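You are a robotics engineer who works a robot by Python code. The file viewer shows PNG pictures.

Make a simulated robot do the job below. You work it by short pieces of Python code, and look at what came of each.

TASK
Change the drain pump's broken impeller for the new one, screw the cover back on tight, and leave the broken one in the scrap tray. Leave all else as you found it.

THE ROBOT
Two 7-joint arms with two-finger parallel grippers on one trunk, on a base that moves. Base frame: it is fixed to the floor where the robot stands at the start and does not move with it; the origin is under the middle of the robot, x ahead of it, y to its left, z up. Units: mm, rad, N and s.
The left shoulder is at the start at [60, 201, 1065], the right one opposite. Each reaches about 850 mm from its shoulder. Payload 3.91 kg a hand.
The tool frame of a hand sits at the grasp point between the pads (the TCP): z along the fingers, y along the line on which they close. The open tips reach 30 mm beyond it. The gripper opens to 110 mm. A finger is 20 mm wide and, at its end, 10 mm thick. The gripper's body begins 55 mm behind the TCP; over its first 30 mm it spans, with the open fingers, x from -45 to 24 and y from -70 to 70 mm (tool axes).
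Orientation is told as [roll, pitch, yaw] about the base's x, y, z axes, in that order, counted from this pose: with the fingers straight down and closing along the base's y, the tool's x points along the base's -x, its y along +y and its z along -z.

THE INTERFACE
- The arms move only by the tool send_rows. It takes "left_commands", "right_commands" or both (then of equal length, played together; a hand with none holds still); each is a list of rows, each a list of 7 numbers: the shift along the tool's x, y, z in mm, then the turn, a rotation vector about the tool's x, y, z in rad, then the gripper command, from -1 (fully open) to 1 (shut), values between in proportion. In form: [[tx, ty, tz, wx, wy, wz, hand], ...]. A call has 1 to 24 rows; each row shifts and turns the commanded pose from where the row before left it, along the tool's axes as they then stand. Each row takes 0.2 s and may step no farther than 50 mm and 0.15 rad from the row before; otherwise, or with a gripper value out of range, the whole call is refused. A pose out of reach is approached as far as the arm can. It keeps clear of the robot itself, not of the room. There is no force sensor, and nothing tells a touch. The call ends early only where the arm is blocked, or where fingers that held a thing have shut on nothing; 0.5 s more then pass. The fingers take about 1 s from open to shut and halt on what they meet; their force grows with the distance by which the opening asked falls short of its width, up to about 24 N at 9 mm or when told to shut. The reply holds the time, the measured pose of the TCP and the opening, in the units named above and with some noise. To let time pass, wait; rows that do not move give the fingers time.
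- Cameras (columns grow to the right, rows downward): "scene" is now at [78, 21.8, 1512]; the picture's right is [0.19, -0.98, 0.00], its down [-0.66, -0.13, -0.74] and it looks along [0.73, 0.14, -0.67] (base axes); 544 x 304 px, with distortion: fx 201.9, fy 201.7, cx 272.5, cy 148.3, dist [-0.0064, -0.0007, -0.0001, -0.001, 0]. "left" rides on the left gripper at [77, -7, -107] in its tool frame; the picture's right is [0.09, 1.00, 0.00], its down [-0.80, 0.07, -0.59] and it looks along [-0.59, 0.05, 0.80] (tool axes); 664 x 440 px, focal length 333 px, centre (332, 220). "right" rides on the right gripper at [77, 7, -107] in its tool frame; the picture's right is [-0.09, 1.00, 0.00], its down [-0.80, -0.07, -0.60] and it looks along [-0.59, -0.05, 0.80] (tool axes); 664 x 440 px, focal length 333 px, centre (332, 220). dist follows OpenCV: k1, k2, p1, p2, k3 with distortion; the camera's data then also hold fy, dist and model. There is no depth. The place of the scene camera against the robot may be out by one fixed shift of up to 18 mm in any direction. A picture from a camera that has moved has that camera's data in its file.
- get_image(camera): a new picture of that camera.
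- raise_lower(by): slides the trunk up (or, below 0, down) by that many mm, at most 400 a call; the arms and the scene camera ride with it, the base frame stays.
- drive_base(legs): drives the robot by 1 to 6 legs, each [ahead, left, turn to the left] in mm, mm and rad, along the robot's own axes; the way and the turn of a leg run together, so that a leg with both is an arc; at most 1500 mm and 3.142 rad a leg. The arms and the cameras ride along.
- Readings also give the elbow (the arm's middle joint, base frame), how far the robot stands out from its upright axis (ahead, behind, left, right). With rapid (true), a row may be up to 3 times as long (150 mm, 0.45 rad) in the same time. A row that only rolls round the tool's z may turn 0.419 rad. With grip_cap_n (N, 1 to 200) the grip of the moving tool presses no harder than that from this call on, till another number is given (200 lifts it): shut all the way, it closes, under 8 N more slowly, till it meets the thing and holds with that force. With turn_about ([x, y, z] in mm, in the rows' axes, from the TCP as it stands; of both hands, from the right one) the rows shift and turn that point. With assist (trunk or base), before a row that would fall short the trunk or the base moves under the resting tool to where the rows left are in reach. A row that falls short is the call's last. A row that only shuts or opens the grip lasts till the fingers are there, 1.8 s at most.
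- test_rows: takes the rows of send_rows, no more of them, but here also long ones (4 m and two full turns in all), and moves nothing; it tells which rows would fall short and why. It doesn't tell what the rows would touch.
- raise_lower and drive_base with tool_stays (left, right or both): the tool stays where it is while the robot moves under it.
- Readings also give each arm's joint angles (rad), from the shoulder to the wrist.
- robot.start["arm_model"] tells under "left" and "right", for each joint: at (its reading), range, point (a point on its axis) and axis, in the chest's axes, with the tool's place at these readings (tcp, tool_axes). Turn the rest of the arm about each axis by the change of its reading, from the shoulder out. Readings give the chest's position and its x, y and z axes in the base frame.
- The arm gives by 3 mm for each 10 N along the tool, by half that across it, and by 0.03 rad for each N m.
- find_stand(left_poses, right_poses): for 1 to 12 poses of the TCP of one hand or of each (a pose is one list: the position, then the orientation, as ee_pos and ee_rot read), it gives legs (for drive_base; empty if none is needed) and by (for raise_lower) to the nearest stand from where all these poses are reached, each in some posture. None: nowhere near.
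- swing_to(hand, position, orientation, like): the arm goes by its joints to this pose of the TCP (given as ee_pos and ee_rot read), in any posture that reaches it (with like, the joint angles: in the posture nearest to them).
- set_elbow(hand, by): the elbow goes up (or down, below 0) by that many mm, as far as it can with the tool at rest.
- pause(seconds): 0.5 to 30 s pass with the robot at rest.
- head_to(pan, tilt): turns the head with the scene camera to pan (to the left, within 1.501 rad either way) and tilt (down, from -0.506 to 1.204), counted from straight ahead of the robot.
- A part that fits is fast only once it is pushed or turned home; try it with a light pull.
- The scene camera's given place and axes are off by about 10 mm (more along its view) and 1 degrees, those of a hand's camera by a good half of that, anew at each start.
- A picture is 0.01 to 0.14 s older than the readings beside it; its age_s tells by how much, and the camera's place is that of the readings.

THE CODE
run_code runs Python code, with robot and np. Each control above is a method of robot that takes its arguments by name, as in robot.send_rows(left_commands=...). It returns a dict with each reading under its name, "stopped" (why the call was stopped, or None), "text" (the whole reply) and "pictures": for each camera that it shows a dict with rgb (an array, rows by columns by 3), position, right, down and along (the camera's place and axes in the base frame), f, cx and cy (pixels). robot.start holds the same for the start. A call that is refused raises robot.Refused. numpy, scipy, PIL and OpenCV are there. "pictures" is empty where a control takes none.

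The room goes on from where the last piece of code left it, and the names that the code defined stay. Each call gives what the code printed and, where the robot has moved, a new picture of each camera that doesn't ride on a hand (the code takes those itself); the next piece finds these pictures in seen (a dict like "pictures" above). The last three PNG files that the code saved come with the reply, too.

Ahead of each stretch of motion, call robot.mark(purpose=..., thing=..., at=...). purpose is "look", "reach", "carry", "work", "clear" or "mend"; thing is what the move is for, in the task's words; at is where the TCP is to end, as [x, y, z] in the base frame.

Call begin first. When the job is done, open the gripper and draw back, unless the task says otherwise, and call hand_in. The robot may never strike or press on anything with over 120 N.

Request:
begin()

```text
The code runs in /workdir/runs/start0.
time: 0.0
left_ee_pos: [358.5, 309.2, 1138.6]
left_ee_rot: [0.0, 0.003, 0.0]
left_gripper_width: 110.0
left_joint angles: [0.037, -0.037, 0.017, 1.731, -0.353, 1.447, 0.024]
left_elbow: [46.1, 319.1, 1380.2]
right_ee_pos: [375.7, -40.6, 1145.3]
right_ee_rot: [-0.002, 0.002, 0.001]
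right_gripper_width: 110.1
right_joint angles: [-0.721, 0.325, -0.063, 1.597, -0.257, 1.445, 0.721]
right_elbow: [137.9, -246.5, 1391.0]
trunk travel left (down, up): [-509.0, 81.0]
robot x, y, heading: [2.0, -0.8, 0.002]
stands out: [428.0, 287.0, 380.0, 315.0]
chest position: [1.4, 0.9, 1064.4]
chest axes: [[1.0, 0.0, -0.0012], [0.0, 1.0, -0.0006], [0.0012, 0.0006, 1.0]]
head pan, tilt: [0.195, 0.733]
at 0 s; pictures: scene
```

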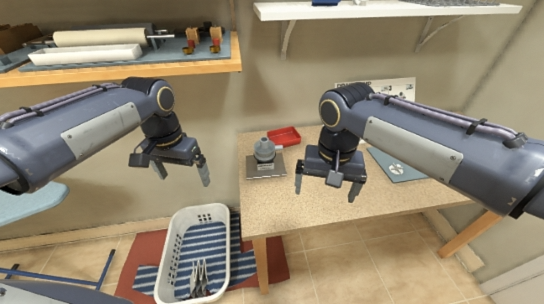

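```python
from PIL import Image
import json
print({k:v for k,v in robot.start.items() if k not in('pictures','text')})
def save(p,name,s=1,box=None):
    im=Image.fromarray(p['rgb'].astype(np.uint8))
    if box: im=im.crop(box)
    if s!=1: im=im.resize((int(im.width*s),int(im.height*s)),Image.LANCZOS)
    im.save(name)
P={}
for c in ['scene','left','right']:
    r=robot.get_image(camera=c); P[c]=r['pictures'][c]
    print(c,{k:v for k,v in P[c].items() if k!='rgb'})
save(P['scene'],'s.png',3); save(P['left'],'l.png',2); save(P['right'],'r.png',2)
```

```text
{'stopped': None, 'time': 0.0, 'left_ee_pos': [358.5, 309.2, 1138.6], 'left_ee_rot': [0.0, 0.003, 0.0], 'left_gripper_width': 110.0, 'left_joint angles': [0.037, -0.037, 0.017, 1.731, -0.353, 1.447, 0.024], 'left_elbow': [46.1, 319.1, 1380.2], 'right_ee_pos': [375.7, -40.6, 1145.3], 'right_ee_rot': [-0.002, 0.002, 0.001], 'right_gripper_width': 110.1, 'right_joint angles': [-0.721, 0.325, -0.063, 1.597, -0.257, 1.445, 0.721], 'right_elbow': [137.9, -246.5, 1391.0], 'trunk travel left (down, up)': [-509.0, 81.0], 'robot x, y, heading': [2.0, -0.8, 0.002], 'stands out': [428.0, 287.0, 380.0, 315.0], 'chest position': [1.4, 0.9, 1064.4], 'chest axes': [[1.0, 0.0, -0.0012], [0.0, 1.0, -0.0006], [0.0012, 0.0006, 1.0]], 'head pan, tilt': [0.195, 0.733], 'arm_model': {'left': {'at': [0.03735, -0.03648, 0.01728, 1.73119, -0.35203, 1.44758, 0.02374], 'range': [[-2.25147, 2.25147], [-1.46608, 2.05949], [-2.56563, 2.56563], [0.03491, 2.6529], [-2.86234, 2.86234], [-2.00713, 2.00713], [-3.00197, 3.00197]], 'point': [[58.9, 145.7, -150.8], [58.7, 200.8, 0.4], [54.9, 235.4, 95.7], [46.0, 316.0, 317.9], [145.0, 313.7, 305.8], [355.6, 308.7, 279.9], [355.7, 308.7, 209.9]], 'axis': [[-0.0011, 0.3424, 0.9396], [-0.0369, 0.9389, -0.3422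], [0.0377, -0.3409, -0.9394], [-0.0197, 0.9396, -0.3417], [-0.9923, 0.0235, 0.1218], [0.0238, 0.9997, 0.0006], [-0.0012, -0.0006, 1.0]], 'slides': [False, False, False, False, False, False, False], 'tcp': [355.8, 308.8, 74.9], 'tool_axes': [[-1.0, 0.0, -0.0012], [0.0, 1.0, 0.0006], [0.0012, 0.0006, -1.0]]}, 'right': {'at': [-0.72047, 0.32411, -0.06248, 1.5968, -0.25691, 1.44443, 0.7203], 'range': [[-2.25147, 2.25147], [-1.46608, 2.05949], [-2.56563, 2.56563], [0.03491, 2.6529], [-2.86234, 2.86234], [-2.00713, 2.00713], [-3.00197, 3.00197]], 'point': [[58.9, -146.7, -151.0], [58.7, -202.0, 0.2], [82.9, -215.0, 97.8], [139.2, -245.3, 325.6], [213.7, -180.0, 313.2], [371.9, -41.2, 286.8], [372.0, -41.1, 216.8]], 'axis': [[0.0011, 0.3434, -0.9392], [-0.66, 0.7058, 0.2573], [0.2382, -0.1282, 0.9627], [-0.6143, 0.7479, 0.2516], [0.7459, 0.6544, -0.1244], [-0.6596, 0.7517, -0.0005], [0.0015, 0.0007, -1.0]], 'slides': [False, False, False, False, False, False, False], 'tcp': [372.2, -41.0, 81.8], 'tool_axes': [[-1.0, 0.0, -0.0015], [0.0, 1.0, 0.0007], [0.0015, 0.0007, -1.0]]}}}
scene {'position': array([  78. ,   21.8, 1512. ]), 'right': array([ 1.935e-01, -9.811e-01,  3.000e-04]), 'down': array([-0.657 , -0.1298, -0.7426]), 'along': array([ 0.7286,  0.1435, -0.6697]), 'f': 201.9, 'cx': 272.5, 'cy': 148.3, 'fy': 201.7, 'dist': array([-0.0064, -0.0007, -0.0001, -0.001 ,  0.    ]), 'model': 'radial', 'age_s': 0.047}
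left {'position': array([ 280.7,  302.2, 1244.1]), 'right': array([-8.850e-02,  9.961e-01, -1.000e-04]), 'down': array([0.8019, 0.0712, 0.5932]), 'along': array([ 0.5909,  0.0525, -0.805 ]), 'f': 333.1, 'cx': 332.0, 'cy': 220.0, 'age_s': 0.034}
right {'position': array([ 297.4,  -32. , 1252. ]), 'right': array([ 8.830e-02,  9.961e-01, -8.000e-04]), 'down': array([ 0.8008, -0.0705,  0.5947]), 'along': array([ 0.5924, -0.0532, -0.8039]), 'f': 333.1, 'cx': 332.0, 'cy': 220.0, 'age_s': 0.027}
at 0 s; pictures: s.png, l.png, r.png
```

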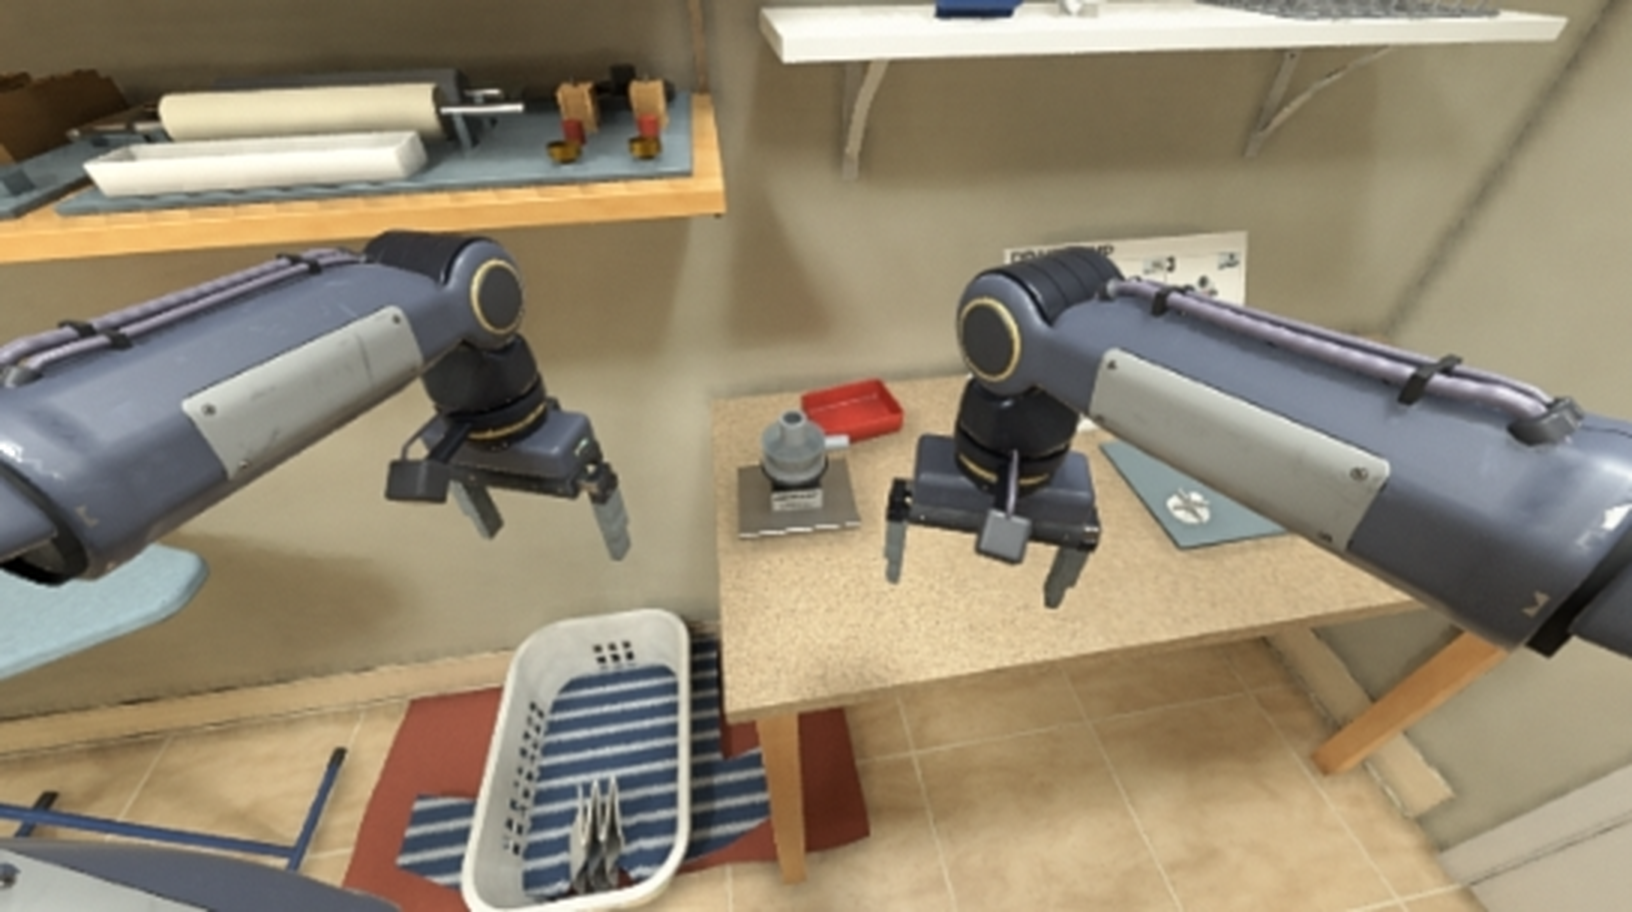

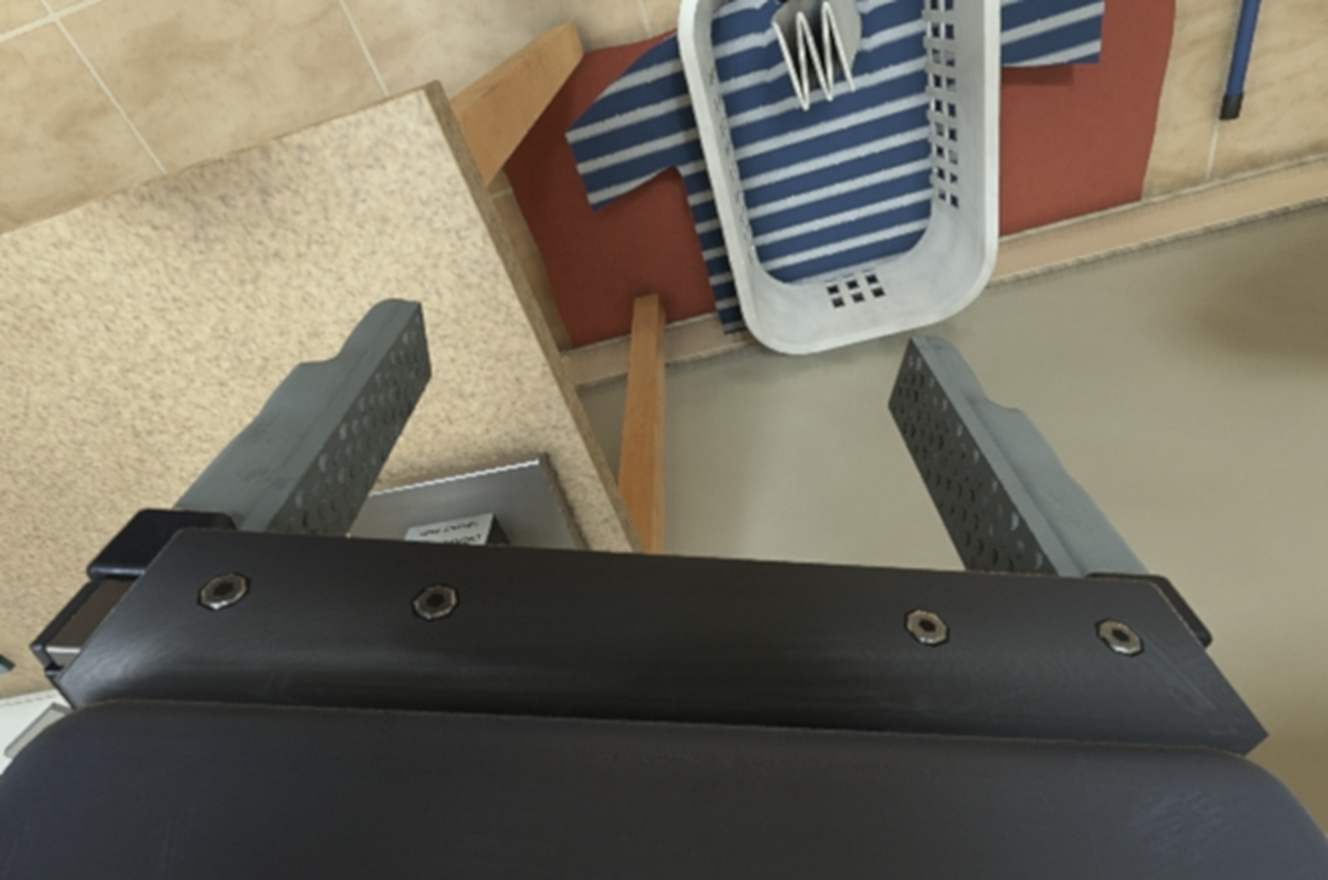

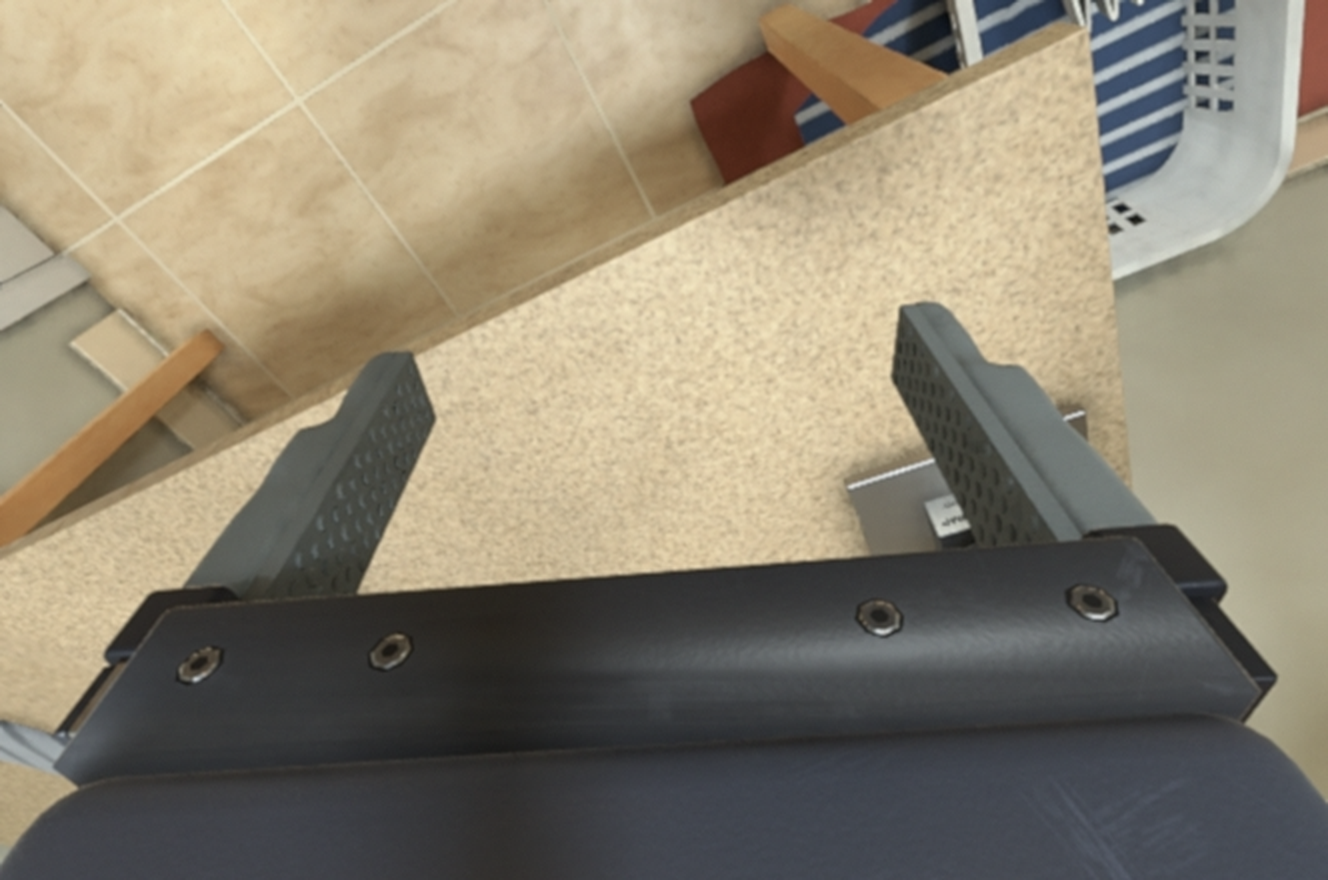

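```python
import cv2
from scipy.spatial.transform import Rotation as Rot
def ray(p,u,v):
    fx=p['f']; fy=p.get('fy',fx)
    if 'dist' in p and p['dist'] is not None:
        K=np.array([[fx,0,p['cx']],[0,fy,p['cy']],[0,0,1.]])
        x,y=cv2.undistortPoints(np.array([[[u,v]]],float),K,np.array(p['dist'],float)).ravel()
    else: x,y=(u-p['cx'])/fx,(v-p['cy'])/fy
    d=np.array(p['right'])*x+np.array(p['down'])*y+np.array(p['along'])
    return np.array(p['position'],float),d/np.linalg.norm(d)
def onz(p,u,v,z):
    o,d=ray(p,u,v); return o+d*(z-o[2])/d[2]
def tri(obs):
    A=np.zeros((3,3));b=np.zeros(3);R=[]
    for p,u,v in obs:
        o,d=ray(p,u,v);M=np.eye(3)-np.outer(d,d);A+=M;b+=M@o;R.append((o,M))
    x=np.linalg.solve(A,b); return x,[round(float(np.linalg.norm(M@(x-o))),1) for o,M in R]
def proj(p,X):
    X=np.atleast_2d(np.array(X,float))-np.array(p['position'])
    c=np.stack([X@np.array(p[k]) for k in('right','down','along')],1)
    fx=p['f']; fy=p.get('fy',fx)
    if 'dist' in p and p['dist'] is not None:
        K=np.array([[fx,0,p['cx']],[0,fy,p['cy']],[0,0,1.]])
        return cv2.projectPoints(c,np.zeros(3),np.zeros(3),K,np.array(p['dist'],float))[0].reshape(-1,2)
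    return np.stack([p['cx']+fx*c[:,0]/c[:,2],p['cy']+fy*c[:,1]/c[:,2]],1)
np.set_printoptions(precision=3,suppress=True)
S,L,R_=P['scene'],P['left'],P['right']
print('table corner',tri([(S,727/3,711/3),(L,424/2,87/2),(R_,1088/2,33/2)]))
print('plate corner',tri([(S,739/3,535/3),(L,541/2,461/2),(R_,1084/2,413/2)]))
print('plate corner2',tri([(S,859/3,524/3),(R_,848/2,488/2)]))
save(S,'s.png',10,(230,110,320,190)); save(S,'s2.png',8,(320,65,440,195))
```

```text
table corner (array([351.151, 179.887, 850.027]), [3.3, 1.3, 2.7])
plate corner (array([587.187, 237.198, 860.398]), [5.6, 2.7, 3.1])
plate corner2 (array([609.007,  69.238, 895.832]), [3.0, 3.0])
at 0 s; pictures: s.png, s2.png
```

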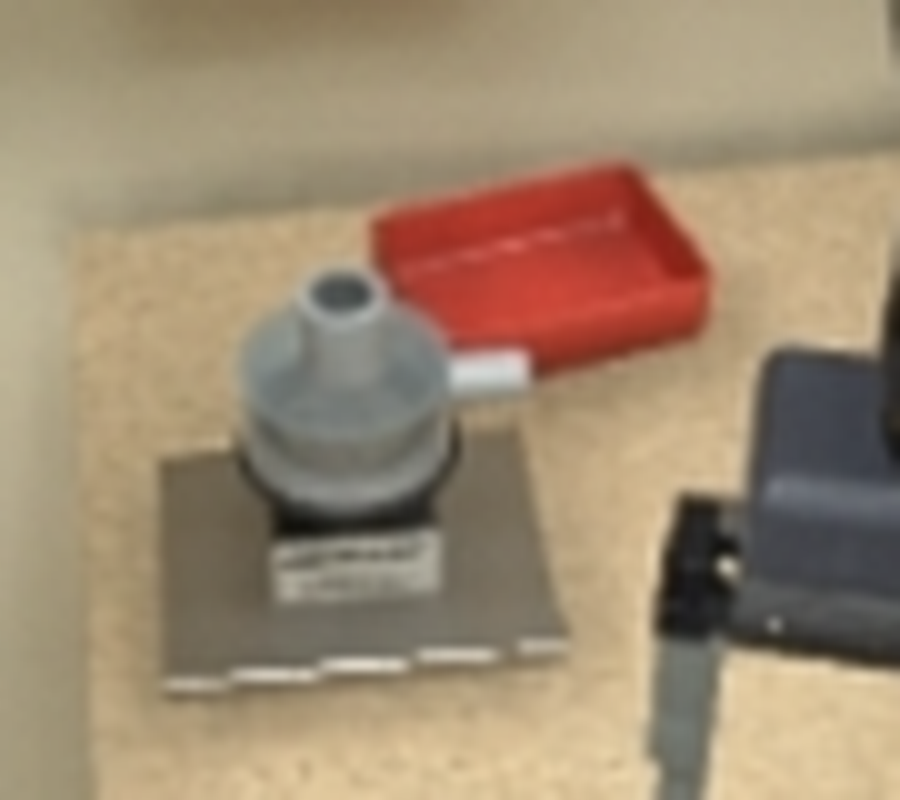

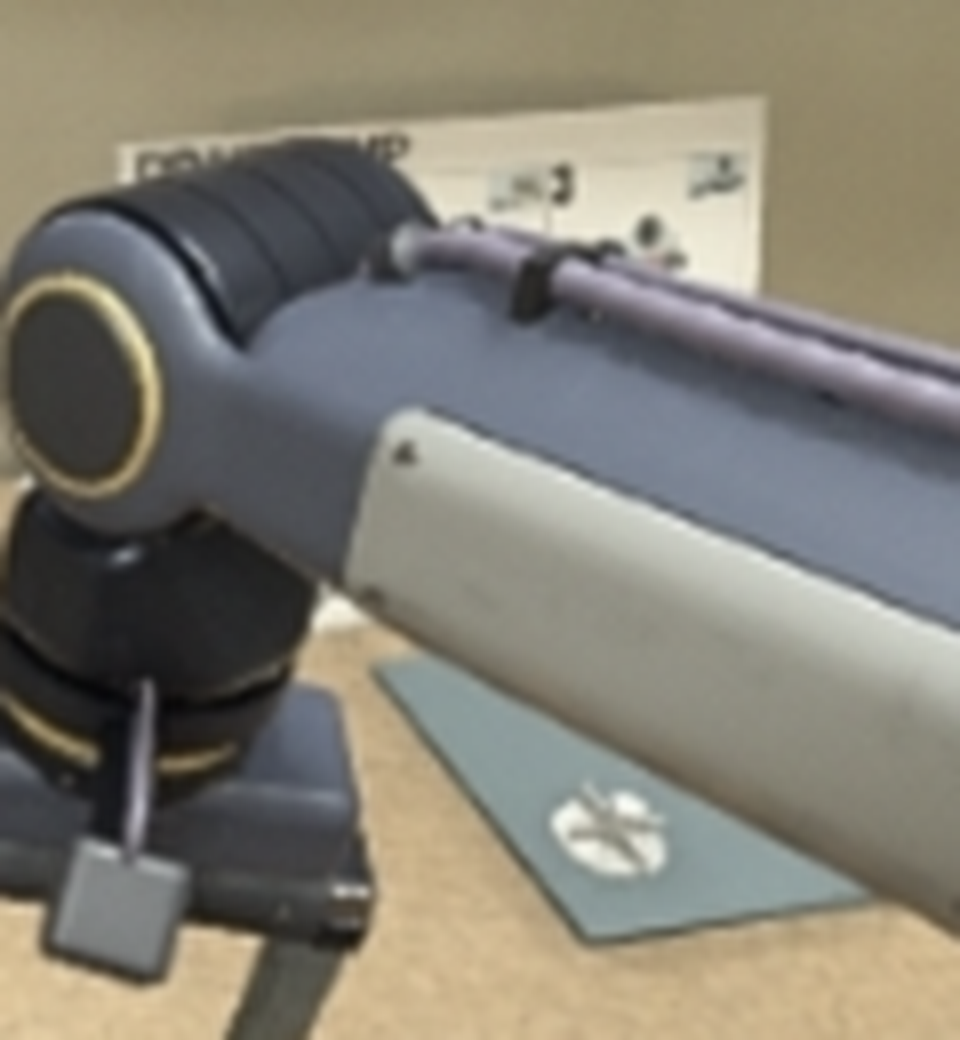

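```python
for n,(u,v,z) in dict(tabFL=(727/3,711/3,850),tabBL=(712/3,400/3,850),tabFR=(1400/3,600/3,850),tabB=(960/3,377/3,850),
  pl1=(246.3,178.7,860),pl2=(286.7,174.5,860),pl3=(282,153,860),pl4=(246,156,860),
  tray1=(267.3,132,880),tray2=(293,126,880),tray3=(301,137,880),tray3b=(300.5,143,850),
  imp=(320+608/8,65+835/8,858),mat1=(320+372/8,65+668/8,852),mat2=(320+590/8,65+942/8,852),card=(320+340/8,65+628/8,850),
  top=(264.2,139.2,1000),top2=(264.2,139.2,980)).items(): print(n,onz(S,u,v,z))
```

```text
tabFL [350.584 176.488 850.   ]
tabBL [878.926 370.71  850.   ]
tabFR [ 651.631 -626.189  850.   ]
tabB [1035.559  -60.65   850.   ]
pl1 [582.196 231.341 860.   ]
pl2 [636.968  70.807 860.   ]
pl3 [763.6 111.3 860. ]
pl4 [711.362 271.437 860.   ]
tray1 [883.122 207.607 880.   ]
tray2 [961.035  84.387 880.   ]
tray3 [875.752  34.08  880.   ]
tray3b [864.816  32.773 850.   ]
imp [ 759.229 -392.023  858.   ]
mat1 [ 883.686 -288.063  852.   ]
mat2 [ 684.812 -367.992  852.   ]
card [ 921.651 -274.644  850.   ]
top [ 681.803  174.449 1000.   ]
top2 [705.389 180.412 980.   ]
at 0 s; pictures: none, as the robot has not moved
```

```python
TH=0.359
def ab(p): 
    c,s=np.cos(TH),np.sin(TH); return np.array([c*p[0]+s*p[1],-s*p[0]+c*p[1]]+list(p[2:]))
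def xy(a,b,z=None):
    c,s=np.cos(TH),np.sin(TH); r=[c*a-s*b,s*a+c*b]; 
    return np.array(r if z is None else r+[z])
for n,(u,v,z) in dict(legFL=(795/3,882/3,0),rugR=(870/3,835/3,0),legFR=(1325/3,770/3,0),basketFR=(680/3,870/3,250),door=(1440/3,860/3,0),shirt=(770/3,820/3,0)).items():
    q=onz(S,u,v,z);print(n,q,ab(q))
print('leg',ab(onz(R_,770/2,30/2,0)),ab(onz(R_,692/2,100/2,0)))
# shelves: intersect with wall a=953
def ona(p,u,v,a):
    o,d=ray(p,u,v); n=xy(1,0,0); return o+d*(a-o@n)/(d@n)
q=ona(S,710/3,95/3,953);print('wood shelf back',ab(q)); print('front',ab(onz(S,722/3,180/3,q[2])))
q=ona(S,762/3,12/3,953);print('white shelf back',ab(q)); print('front',ab(onz(S,782/3,35/3,q[2])),ab(onz(S,1565/3,18/3,q[2])))
pp=[675,172]
print(robot.find_stand(left_poses=[pp+[980,0,0,TH],pp+[1080,0,0,TH]],right_poses=[pp+[950,0,0,TH+.5],pp+[1050,0,0,TH+.5],[759,-392,880,0,0,TH]])['text'])
print(robot.find_stand(left_poses=[pp+[980,0,0,TH],pp+[1080,0,0,TH]],right_poses=[pp+[950,0,0,TH+.5],pp+[1050,0,0,TH+.5],[759,-392,880,0,0,TH],[880,110,900,0,0,TH]])['text'])
```

```text
legFL [384.784 128.739   0.   ] [405.484 -14.657   0.   ]
rugR [499.504 -12.619   0.   ] [ 463.226 -187.31     0.   ]
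legFR [  834.124 -1046.323     0.   ] [  413.335 -1272.678     0.   ]
basketFR [312.205 312.565 250.   ] [402.117 182.949 250.   ]
door [  681.409 -1215.994     0.   ] [  210.744 -1377.878     0.   ]
shirt [485.787 208.349   0.   ] [528.018  24.391   0.   ]
leg [436.916 -28.208   0.   ] [ 475.36  -182.803    0.   ]
wood shelf back [ 953.     -14.529 1329.423]
front [ 636.297  -14.439 1329.423]
white shelf back [ 953.     -85.471 1414.335]
front [ 784.514  -88.761 1414.335] [  802.778 -1047.654  1414.335]
legs: [[225.0, -150.0, 0.0], [0.0, 0.0, 0.524]]
by: 0.0
legs: None
by: None
at 0 s; pictures: scene
```

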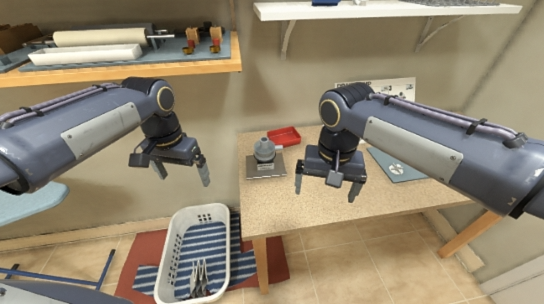

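```python
S0=S
robot.mark(purpose='look',thing='floor ahead of the base and the bench',at=[375.7,-40.6,1145.3])
r=robot.head_to(pan=-0.25,tilt=0.9)
print(r['text'])
S1=robot.get_image(camera='scene')['pictures']['scene']; save(S1,'s.png',3)
```

```text
time: 1.3
left_ee_pos: [358.2, 309.1, 1138.9]
left_ee_rot: [-0.002, 0.003, 0.0]
left_gripper_width: 110.0
left_joint angles: [0.037, -0.037, 0.017, 1.731, -0.351, 1.449, 0.024]
left_elbow: [46.1, 319.1, 1380.2]
right_ee_pos: [375.3, -40.9, 1145.2]
right_ee_rot: [-0.004, 0.002, 0.001]
right_gripper_width: 110.1
right_joint angles: [-0.721, 0.323, -0.063, 1.599, -0.257, 1.445, 0.721]
right_elbow: [137.9, -246.5, 1391.0]
trunk travel left (down, up): [-509.0, 81.0]
robot x, y, heading: [2.0, -0.8, 0.002]
stands out: [428.0, 287.0, 380.0, 315.0]
chest position: [1.4, 0.9, 1064.4]
chest axes: [[1.0, 0.0, -0.0012], [0.0, 1.0, -0.0006], [0.0012, 0.0006, 1.0]]
head pan, tilt: [-0.251, 0.902]
at 1 s; pictures: scene, s.png
```

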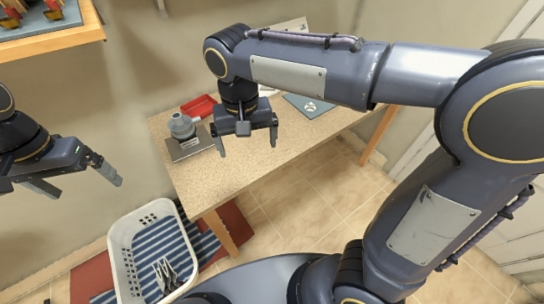

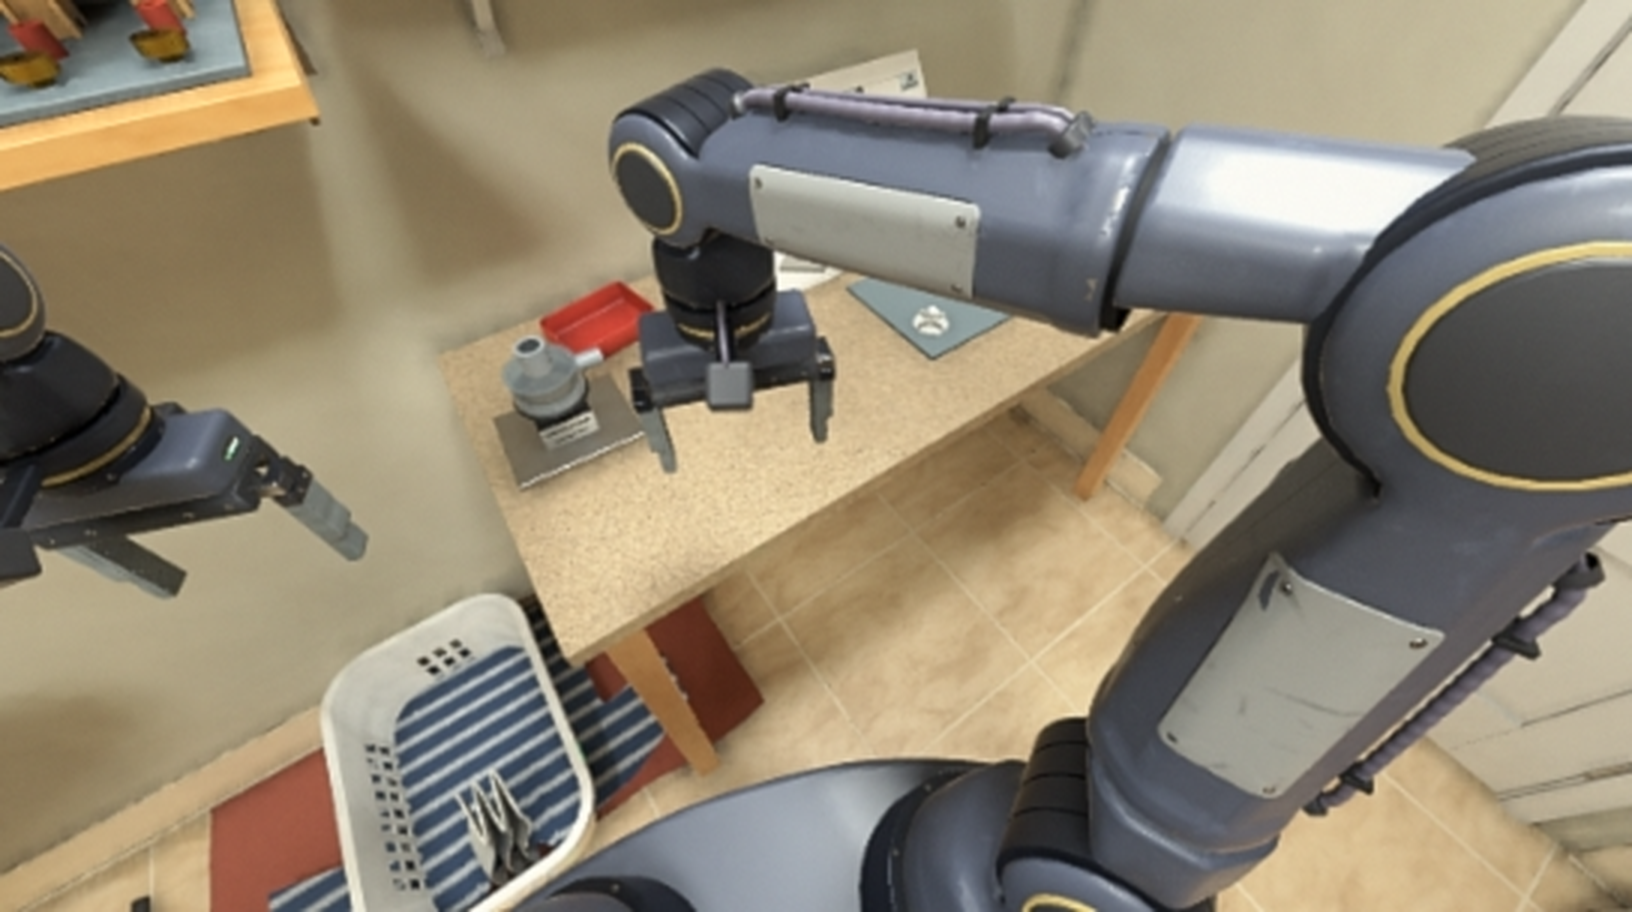

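```python
def fs(**k):
    r=robot.find_stand(**k); legs=r.get('legs')
    if legs is None: return None
    x=np.array([2.,-.8]);h=0.002
    for a,l,t in legs:
        x=x+np.array([np.cos(h)*a-np.sin(h)*l,np.sin(h)*a+np.cos(h)*l]);h+=t
    return ab(x),round(h-TH,3),r['by']
tray=list(xy(850,-197))
print('L tray',fs(left_poses=[tray+[900,0,0,TH]]))
print('R tray',fs(right_poses=[tray+[900,0,0,TH]]))
print('R tray+imp',fs(right_poses=[tray+[900,0,0,TH],[759,-392,880,0,0,TH]]))
print('R tray+imp+pump',fs(right_poses=[tray+[900,0,0,TH],[759,-392,880,0,0,TH],pp+[950,0,0,TH+.5]]))
print('R imp+pump',fs(right_poses=[[759,-392,880,0,0,TH],pp+[950,0,0,TH+.5],pp+[1020,0,0,TH+.5]]))
print('R imp+pump, L pump+tray',fs(left_poses=[pp+[980,0,0,TH],tray+[900,0,0,TH]],right_poses=[[759,-392,880,0,0,TH],pp+[950,0,0,TH+.5],pp+[1020,0,0,TH+.5]]))
for uv in [(870/3,760/3),(700/3,800/3),(600/3,855/3)]: print([onz(S1,*uv,z) for z in (900,1000,300)])
```

```text
L tray (array([ 274.318, -343.315]), -0.357, -200.0)
R tray (array([ 344.589, -369.525]), 0.69, -200.0)
R tray+imp (array([ 344.589, -369.525]), 0.69, -200.0)
R tray+imp+pump (array([ 115.924, -124.143]), 0.69, -100.0)
R imp+pump (array([  89.714, -194.414]), 0.69, 0.0)
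R imp+pump, L pump+tray None
[array([162.127, -96.806, 900.   ]), array([ 145.747,  -84.397, 1000.   ]), array([ 260.406, -171.257,  300.   ])]
[array([168.659,  53.47 , 900.   ]), array([ 151.181,   40.614, 1000.   ]), array([273.526, 130.609, 300.   ])]
[array([149.575, 137.785, 900.   ]), array([ 135.305,  110.753, 1000.   ]), array([235.192, 299.975, 300.   ])]
at 1 s; pictures: scene
```

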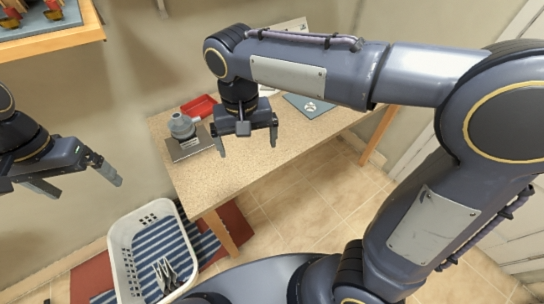

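```python
goal=xy(135,-305); h=TH+0.38
d=goal-np.array([2,-.8]); t=h-0.002
c,s=np.cos(t/2+.002),np.sin(t/2+.002)
v=np.array([c*d[0]+s*d[1],-s*d[0]+c*d[1]])/np.sinc(t/2/np.pi)
print(goal,v,t)
e=goal+np.array([np.cos(h)*357-np.sin(h)*309,np.sin(h)*357+np.cos(h)*309])
robot.mark(purpose='reach',thing='drain pump cover',at=[float(e[0]),float(e[1]),1139])
r=robot.drive_base(legs=[[float(v[0]),float(v[1]),float(t)]]); print(r['text'])
def pic(c): return robot.get_image(camera=c)['pictures'][c]
S2=pic('scene');L2=pic('left');R2=pic('right')
save(S2,'s.png',3);save(L2,'l.png',2);save(R2,'r.png',2)
```

```text
[ 233.552 -238.125] [ 132.896 -312.078] 0.737
time: 3.8
left_ee_pos: [287.7, 233.9, 1138.0]
left_ee_rot: [-0.002, 0.001, 0.742]
left_gripper_width: 110.0
left_joint angles: [0.037, -0.038, 0.017, 1.731, -0.351, 1.45, 0.024]
left_elbow: [53.4, 27.9, 1380.9]
right_ee_pos: [536.0, -12.6, 1145.4]
right_ee_rot: [-0.002, 0.0, 0.739]
right_gripper_width: 110.1
right_joint angles: [-0.721, 0.323, -0.063, 1.599, -0.257, 1.445, 0.721]
right_elbow: [501.1, -324.8, 1394.1]
trunk travel left (down, up): [-509.0, 81.0]
robot x, y, heading: [231.6, -233.7, 0.738]
stands out: [427.0, 287.0, 381.0, 314.0]
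chest position: [232.1, -233.6, 1063.7]
chest axes: [[0.739, 0.6737, -0.0009], [-0.6737, 0.739, -0.0011], [0.0, 0.0014, 1.0]]
head pan, tilt: [-0.251, 0.902]
at 4 s; pictures: scene, s.png, l.png, r.png
```

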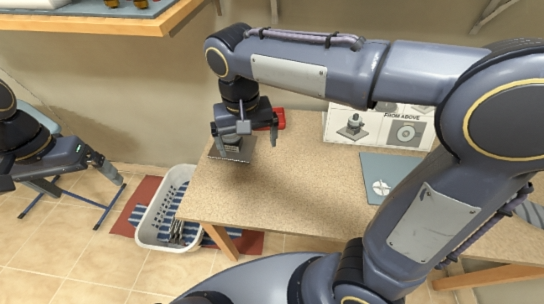

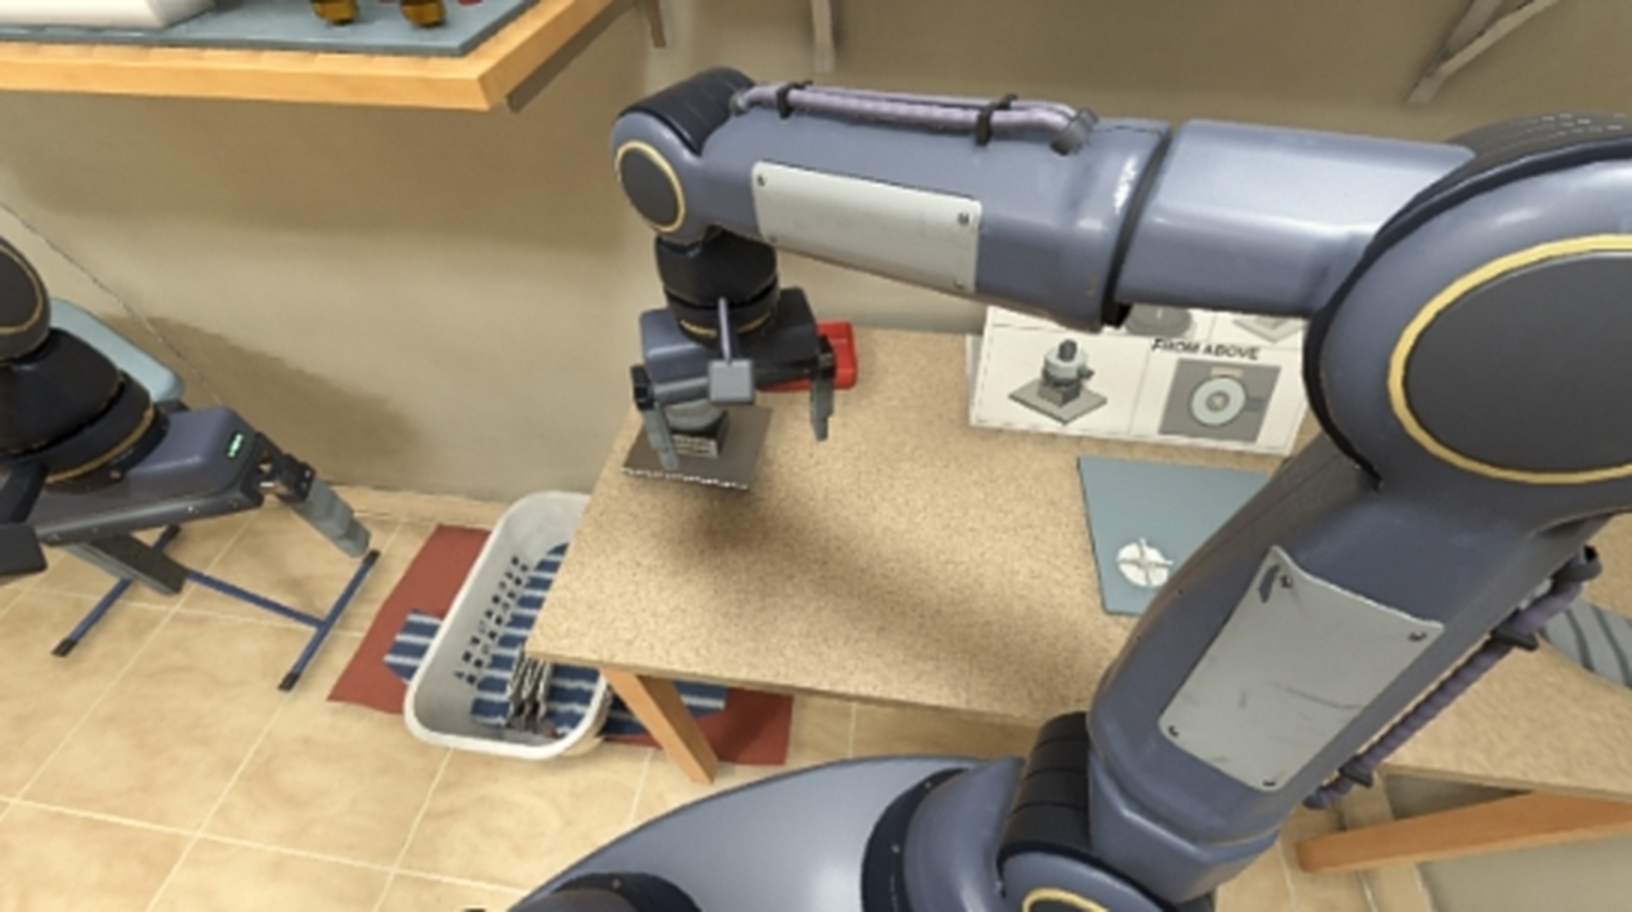

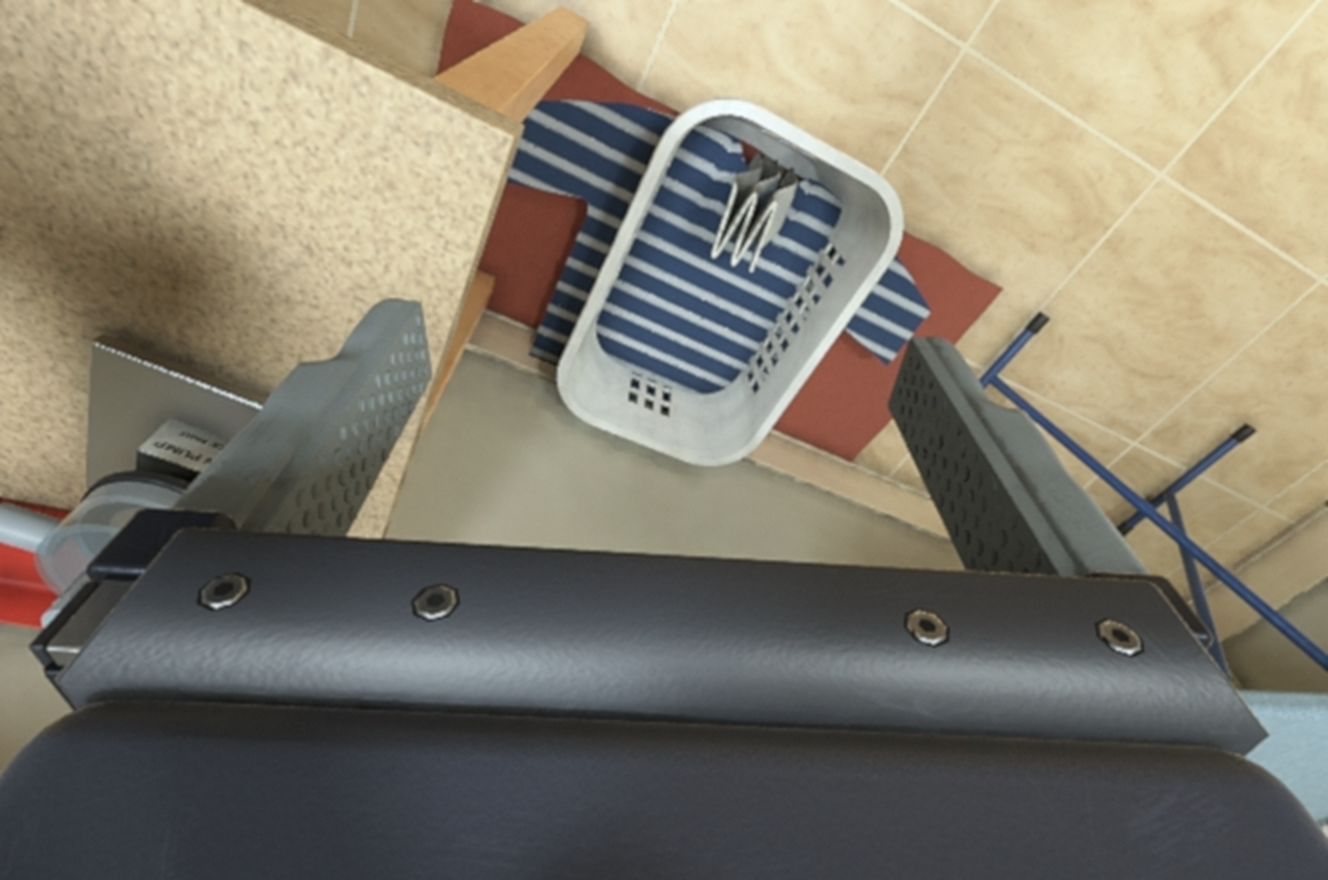

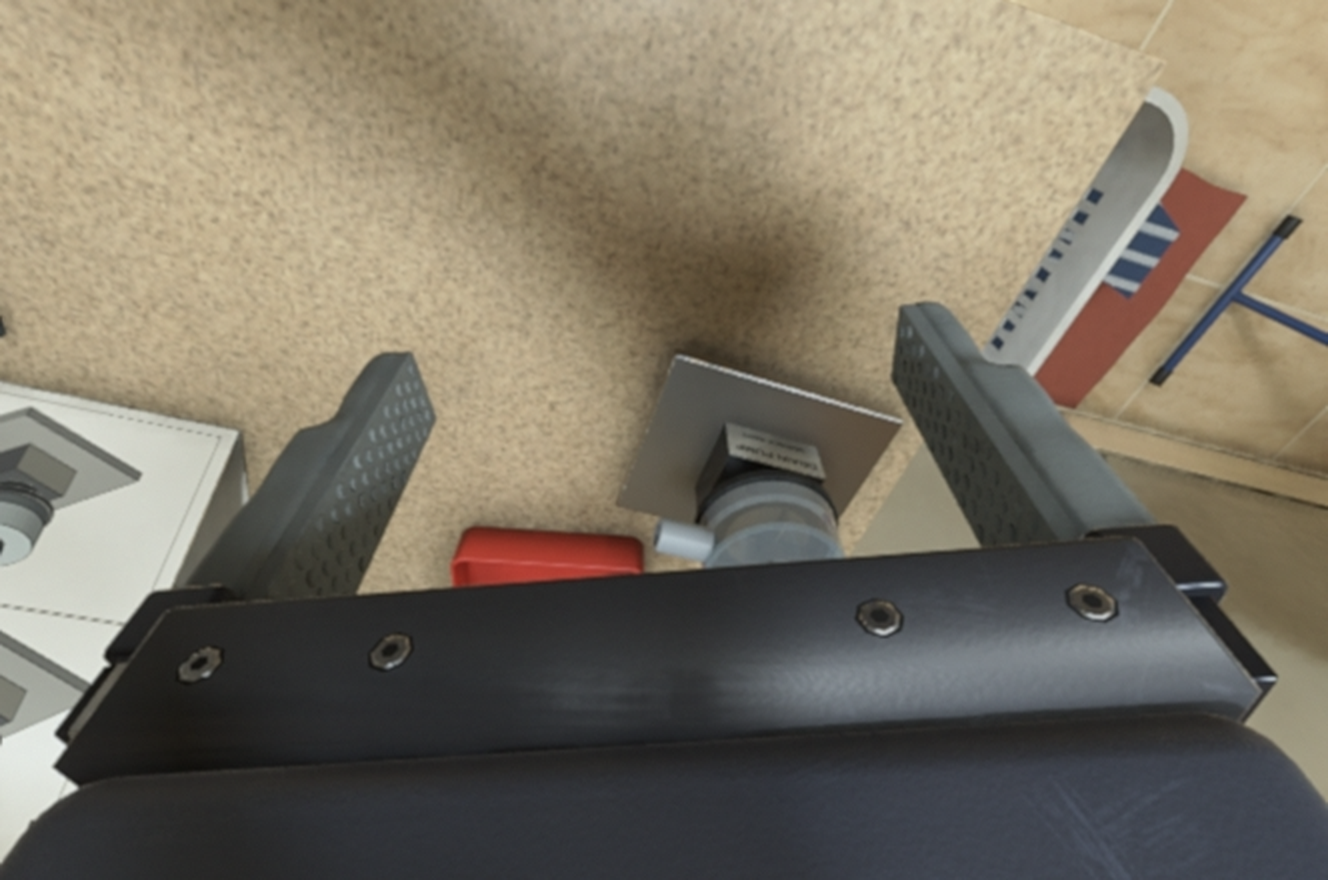

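```python
def avgpic(c,n=6):
    ps=[pic(c) for _ in range(n)]
    p=dict(ps[-1]); p['rgb']=np.mean([q['rgb'].astype(float) for q in ps],0)
    for k in('position','right','down','along'): p[k]=np.mean([q[k] for q in ps],0)
    return p
x,e=tri([(S0,723/3,180/3),(S1,308/3,86/3),(S2,477/3,78/3)]);print('shelf top corner',ab(x),e)
x,e=tri([(S0,722/3,212/3),(S1,315/3,117/3),(S2,488/3,109/3)]);print('shelf bottom corner',ab(x),e)
x,e=tri([(S0,859/3,524/3),(R_,848/2,488/2),(S2,747/3,487/3),(L2,94/2,344/2),(R2,677/2,357/2)]);print('plate FR',ab(x),e)
x,e=tri([(S0,739/3,535/3),(L,541/2,461/2),(R_,1084/2,413/2),(S2,622/3,470/3),(R2,900/2,423/2)]);print('plate FL',ab(x),e)
x,e=tri([(S0,727/3,711/3),(L,424/2,87/2),(R_,1088/2,33/2),(S2,527/3,651/3),(L2,514/2,137/2),(R2,1165/2,62/2)]);print('table',ab(x),e)
x,e=tri([(S0,396,169.4),(S2,1143/3,565/3)]);print('imp',ab(x),e)
x,e=tri([(R2,241/2,430/2),(S2,970/3,425/3)]);print('card BL',ab(x),e)
print('card BR',ab(onz(S2,1293/3,455/3,850)))
R2=avgpic('right');S2=avgpic('scene');L2=avgpic('left')
Image.fromarray(R2['rgb'].astype(np.uint8)).crop((300,170,460,295)).resize((1280,1000),Image.LANCZOS).rotate(180).save('r.png')
save(S2,'s.png',10,(315,95,445,210))
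Image.fromarray(L2['rgb'].astype(np.uint8)).crop((0,190,140,320)).resize((1120,1040),Image.LANCZOS).rotate(180).save('l.png')
```

```text
shelf top corner [ 614.146  -15.483 1330.262] [6.1, 5.1, 1.0]
shelf bottom corner [ 619.342  -10.298 1306.466] [1.7, 2.1, 0.4]
plate FR [ 627.13  -152.927  860.095] [6.2, 3.4, 5.7, 4.5, 4.0]
plate FL [632.778  15.473 859.547] [4.8, 3.4, 4.0, 6.5, 4.1]
table [392.431  45.142 846.516] [2.8, 0.6, 4.1, 5.5, 3.0, 1.9]
imp [ 572.463 -632.449  859.282] [0.4, 0.4]
card BL [ 784.784 -442.055  844.321] [7.3, 7.3]
card BR [ 773.381 -872.418  850.   ]
at 4 s; pictures: r.png, s.png, l.png
```

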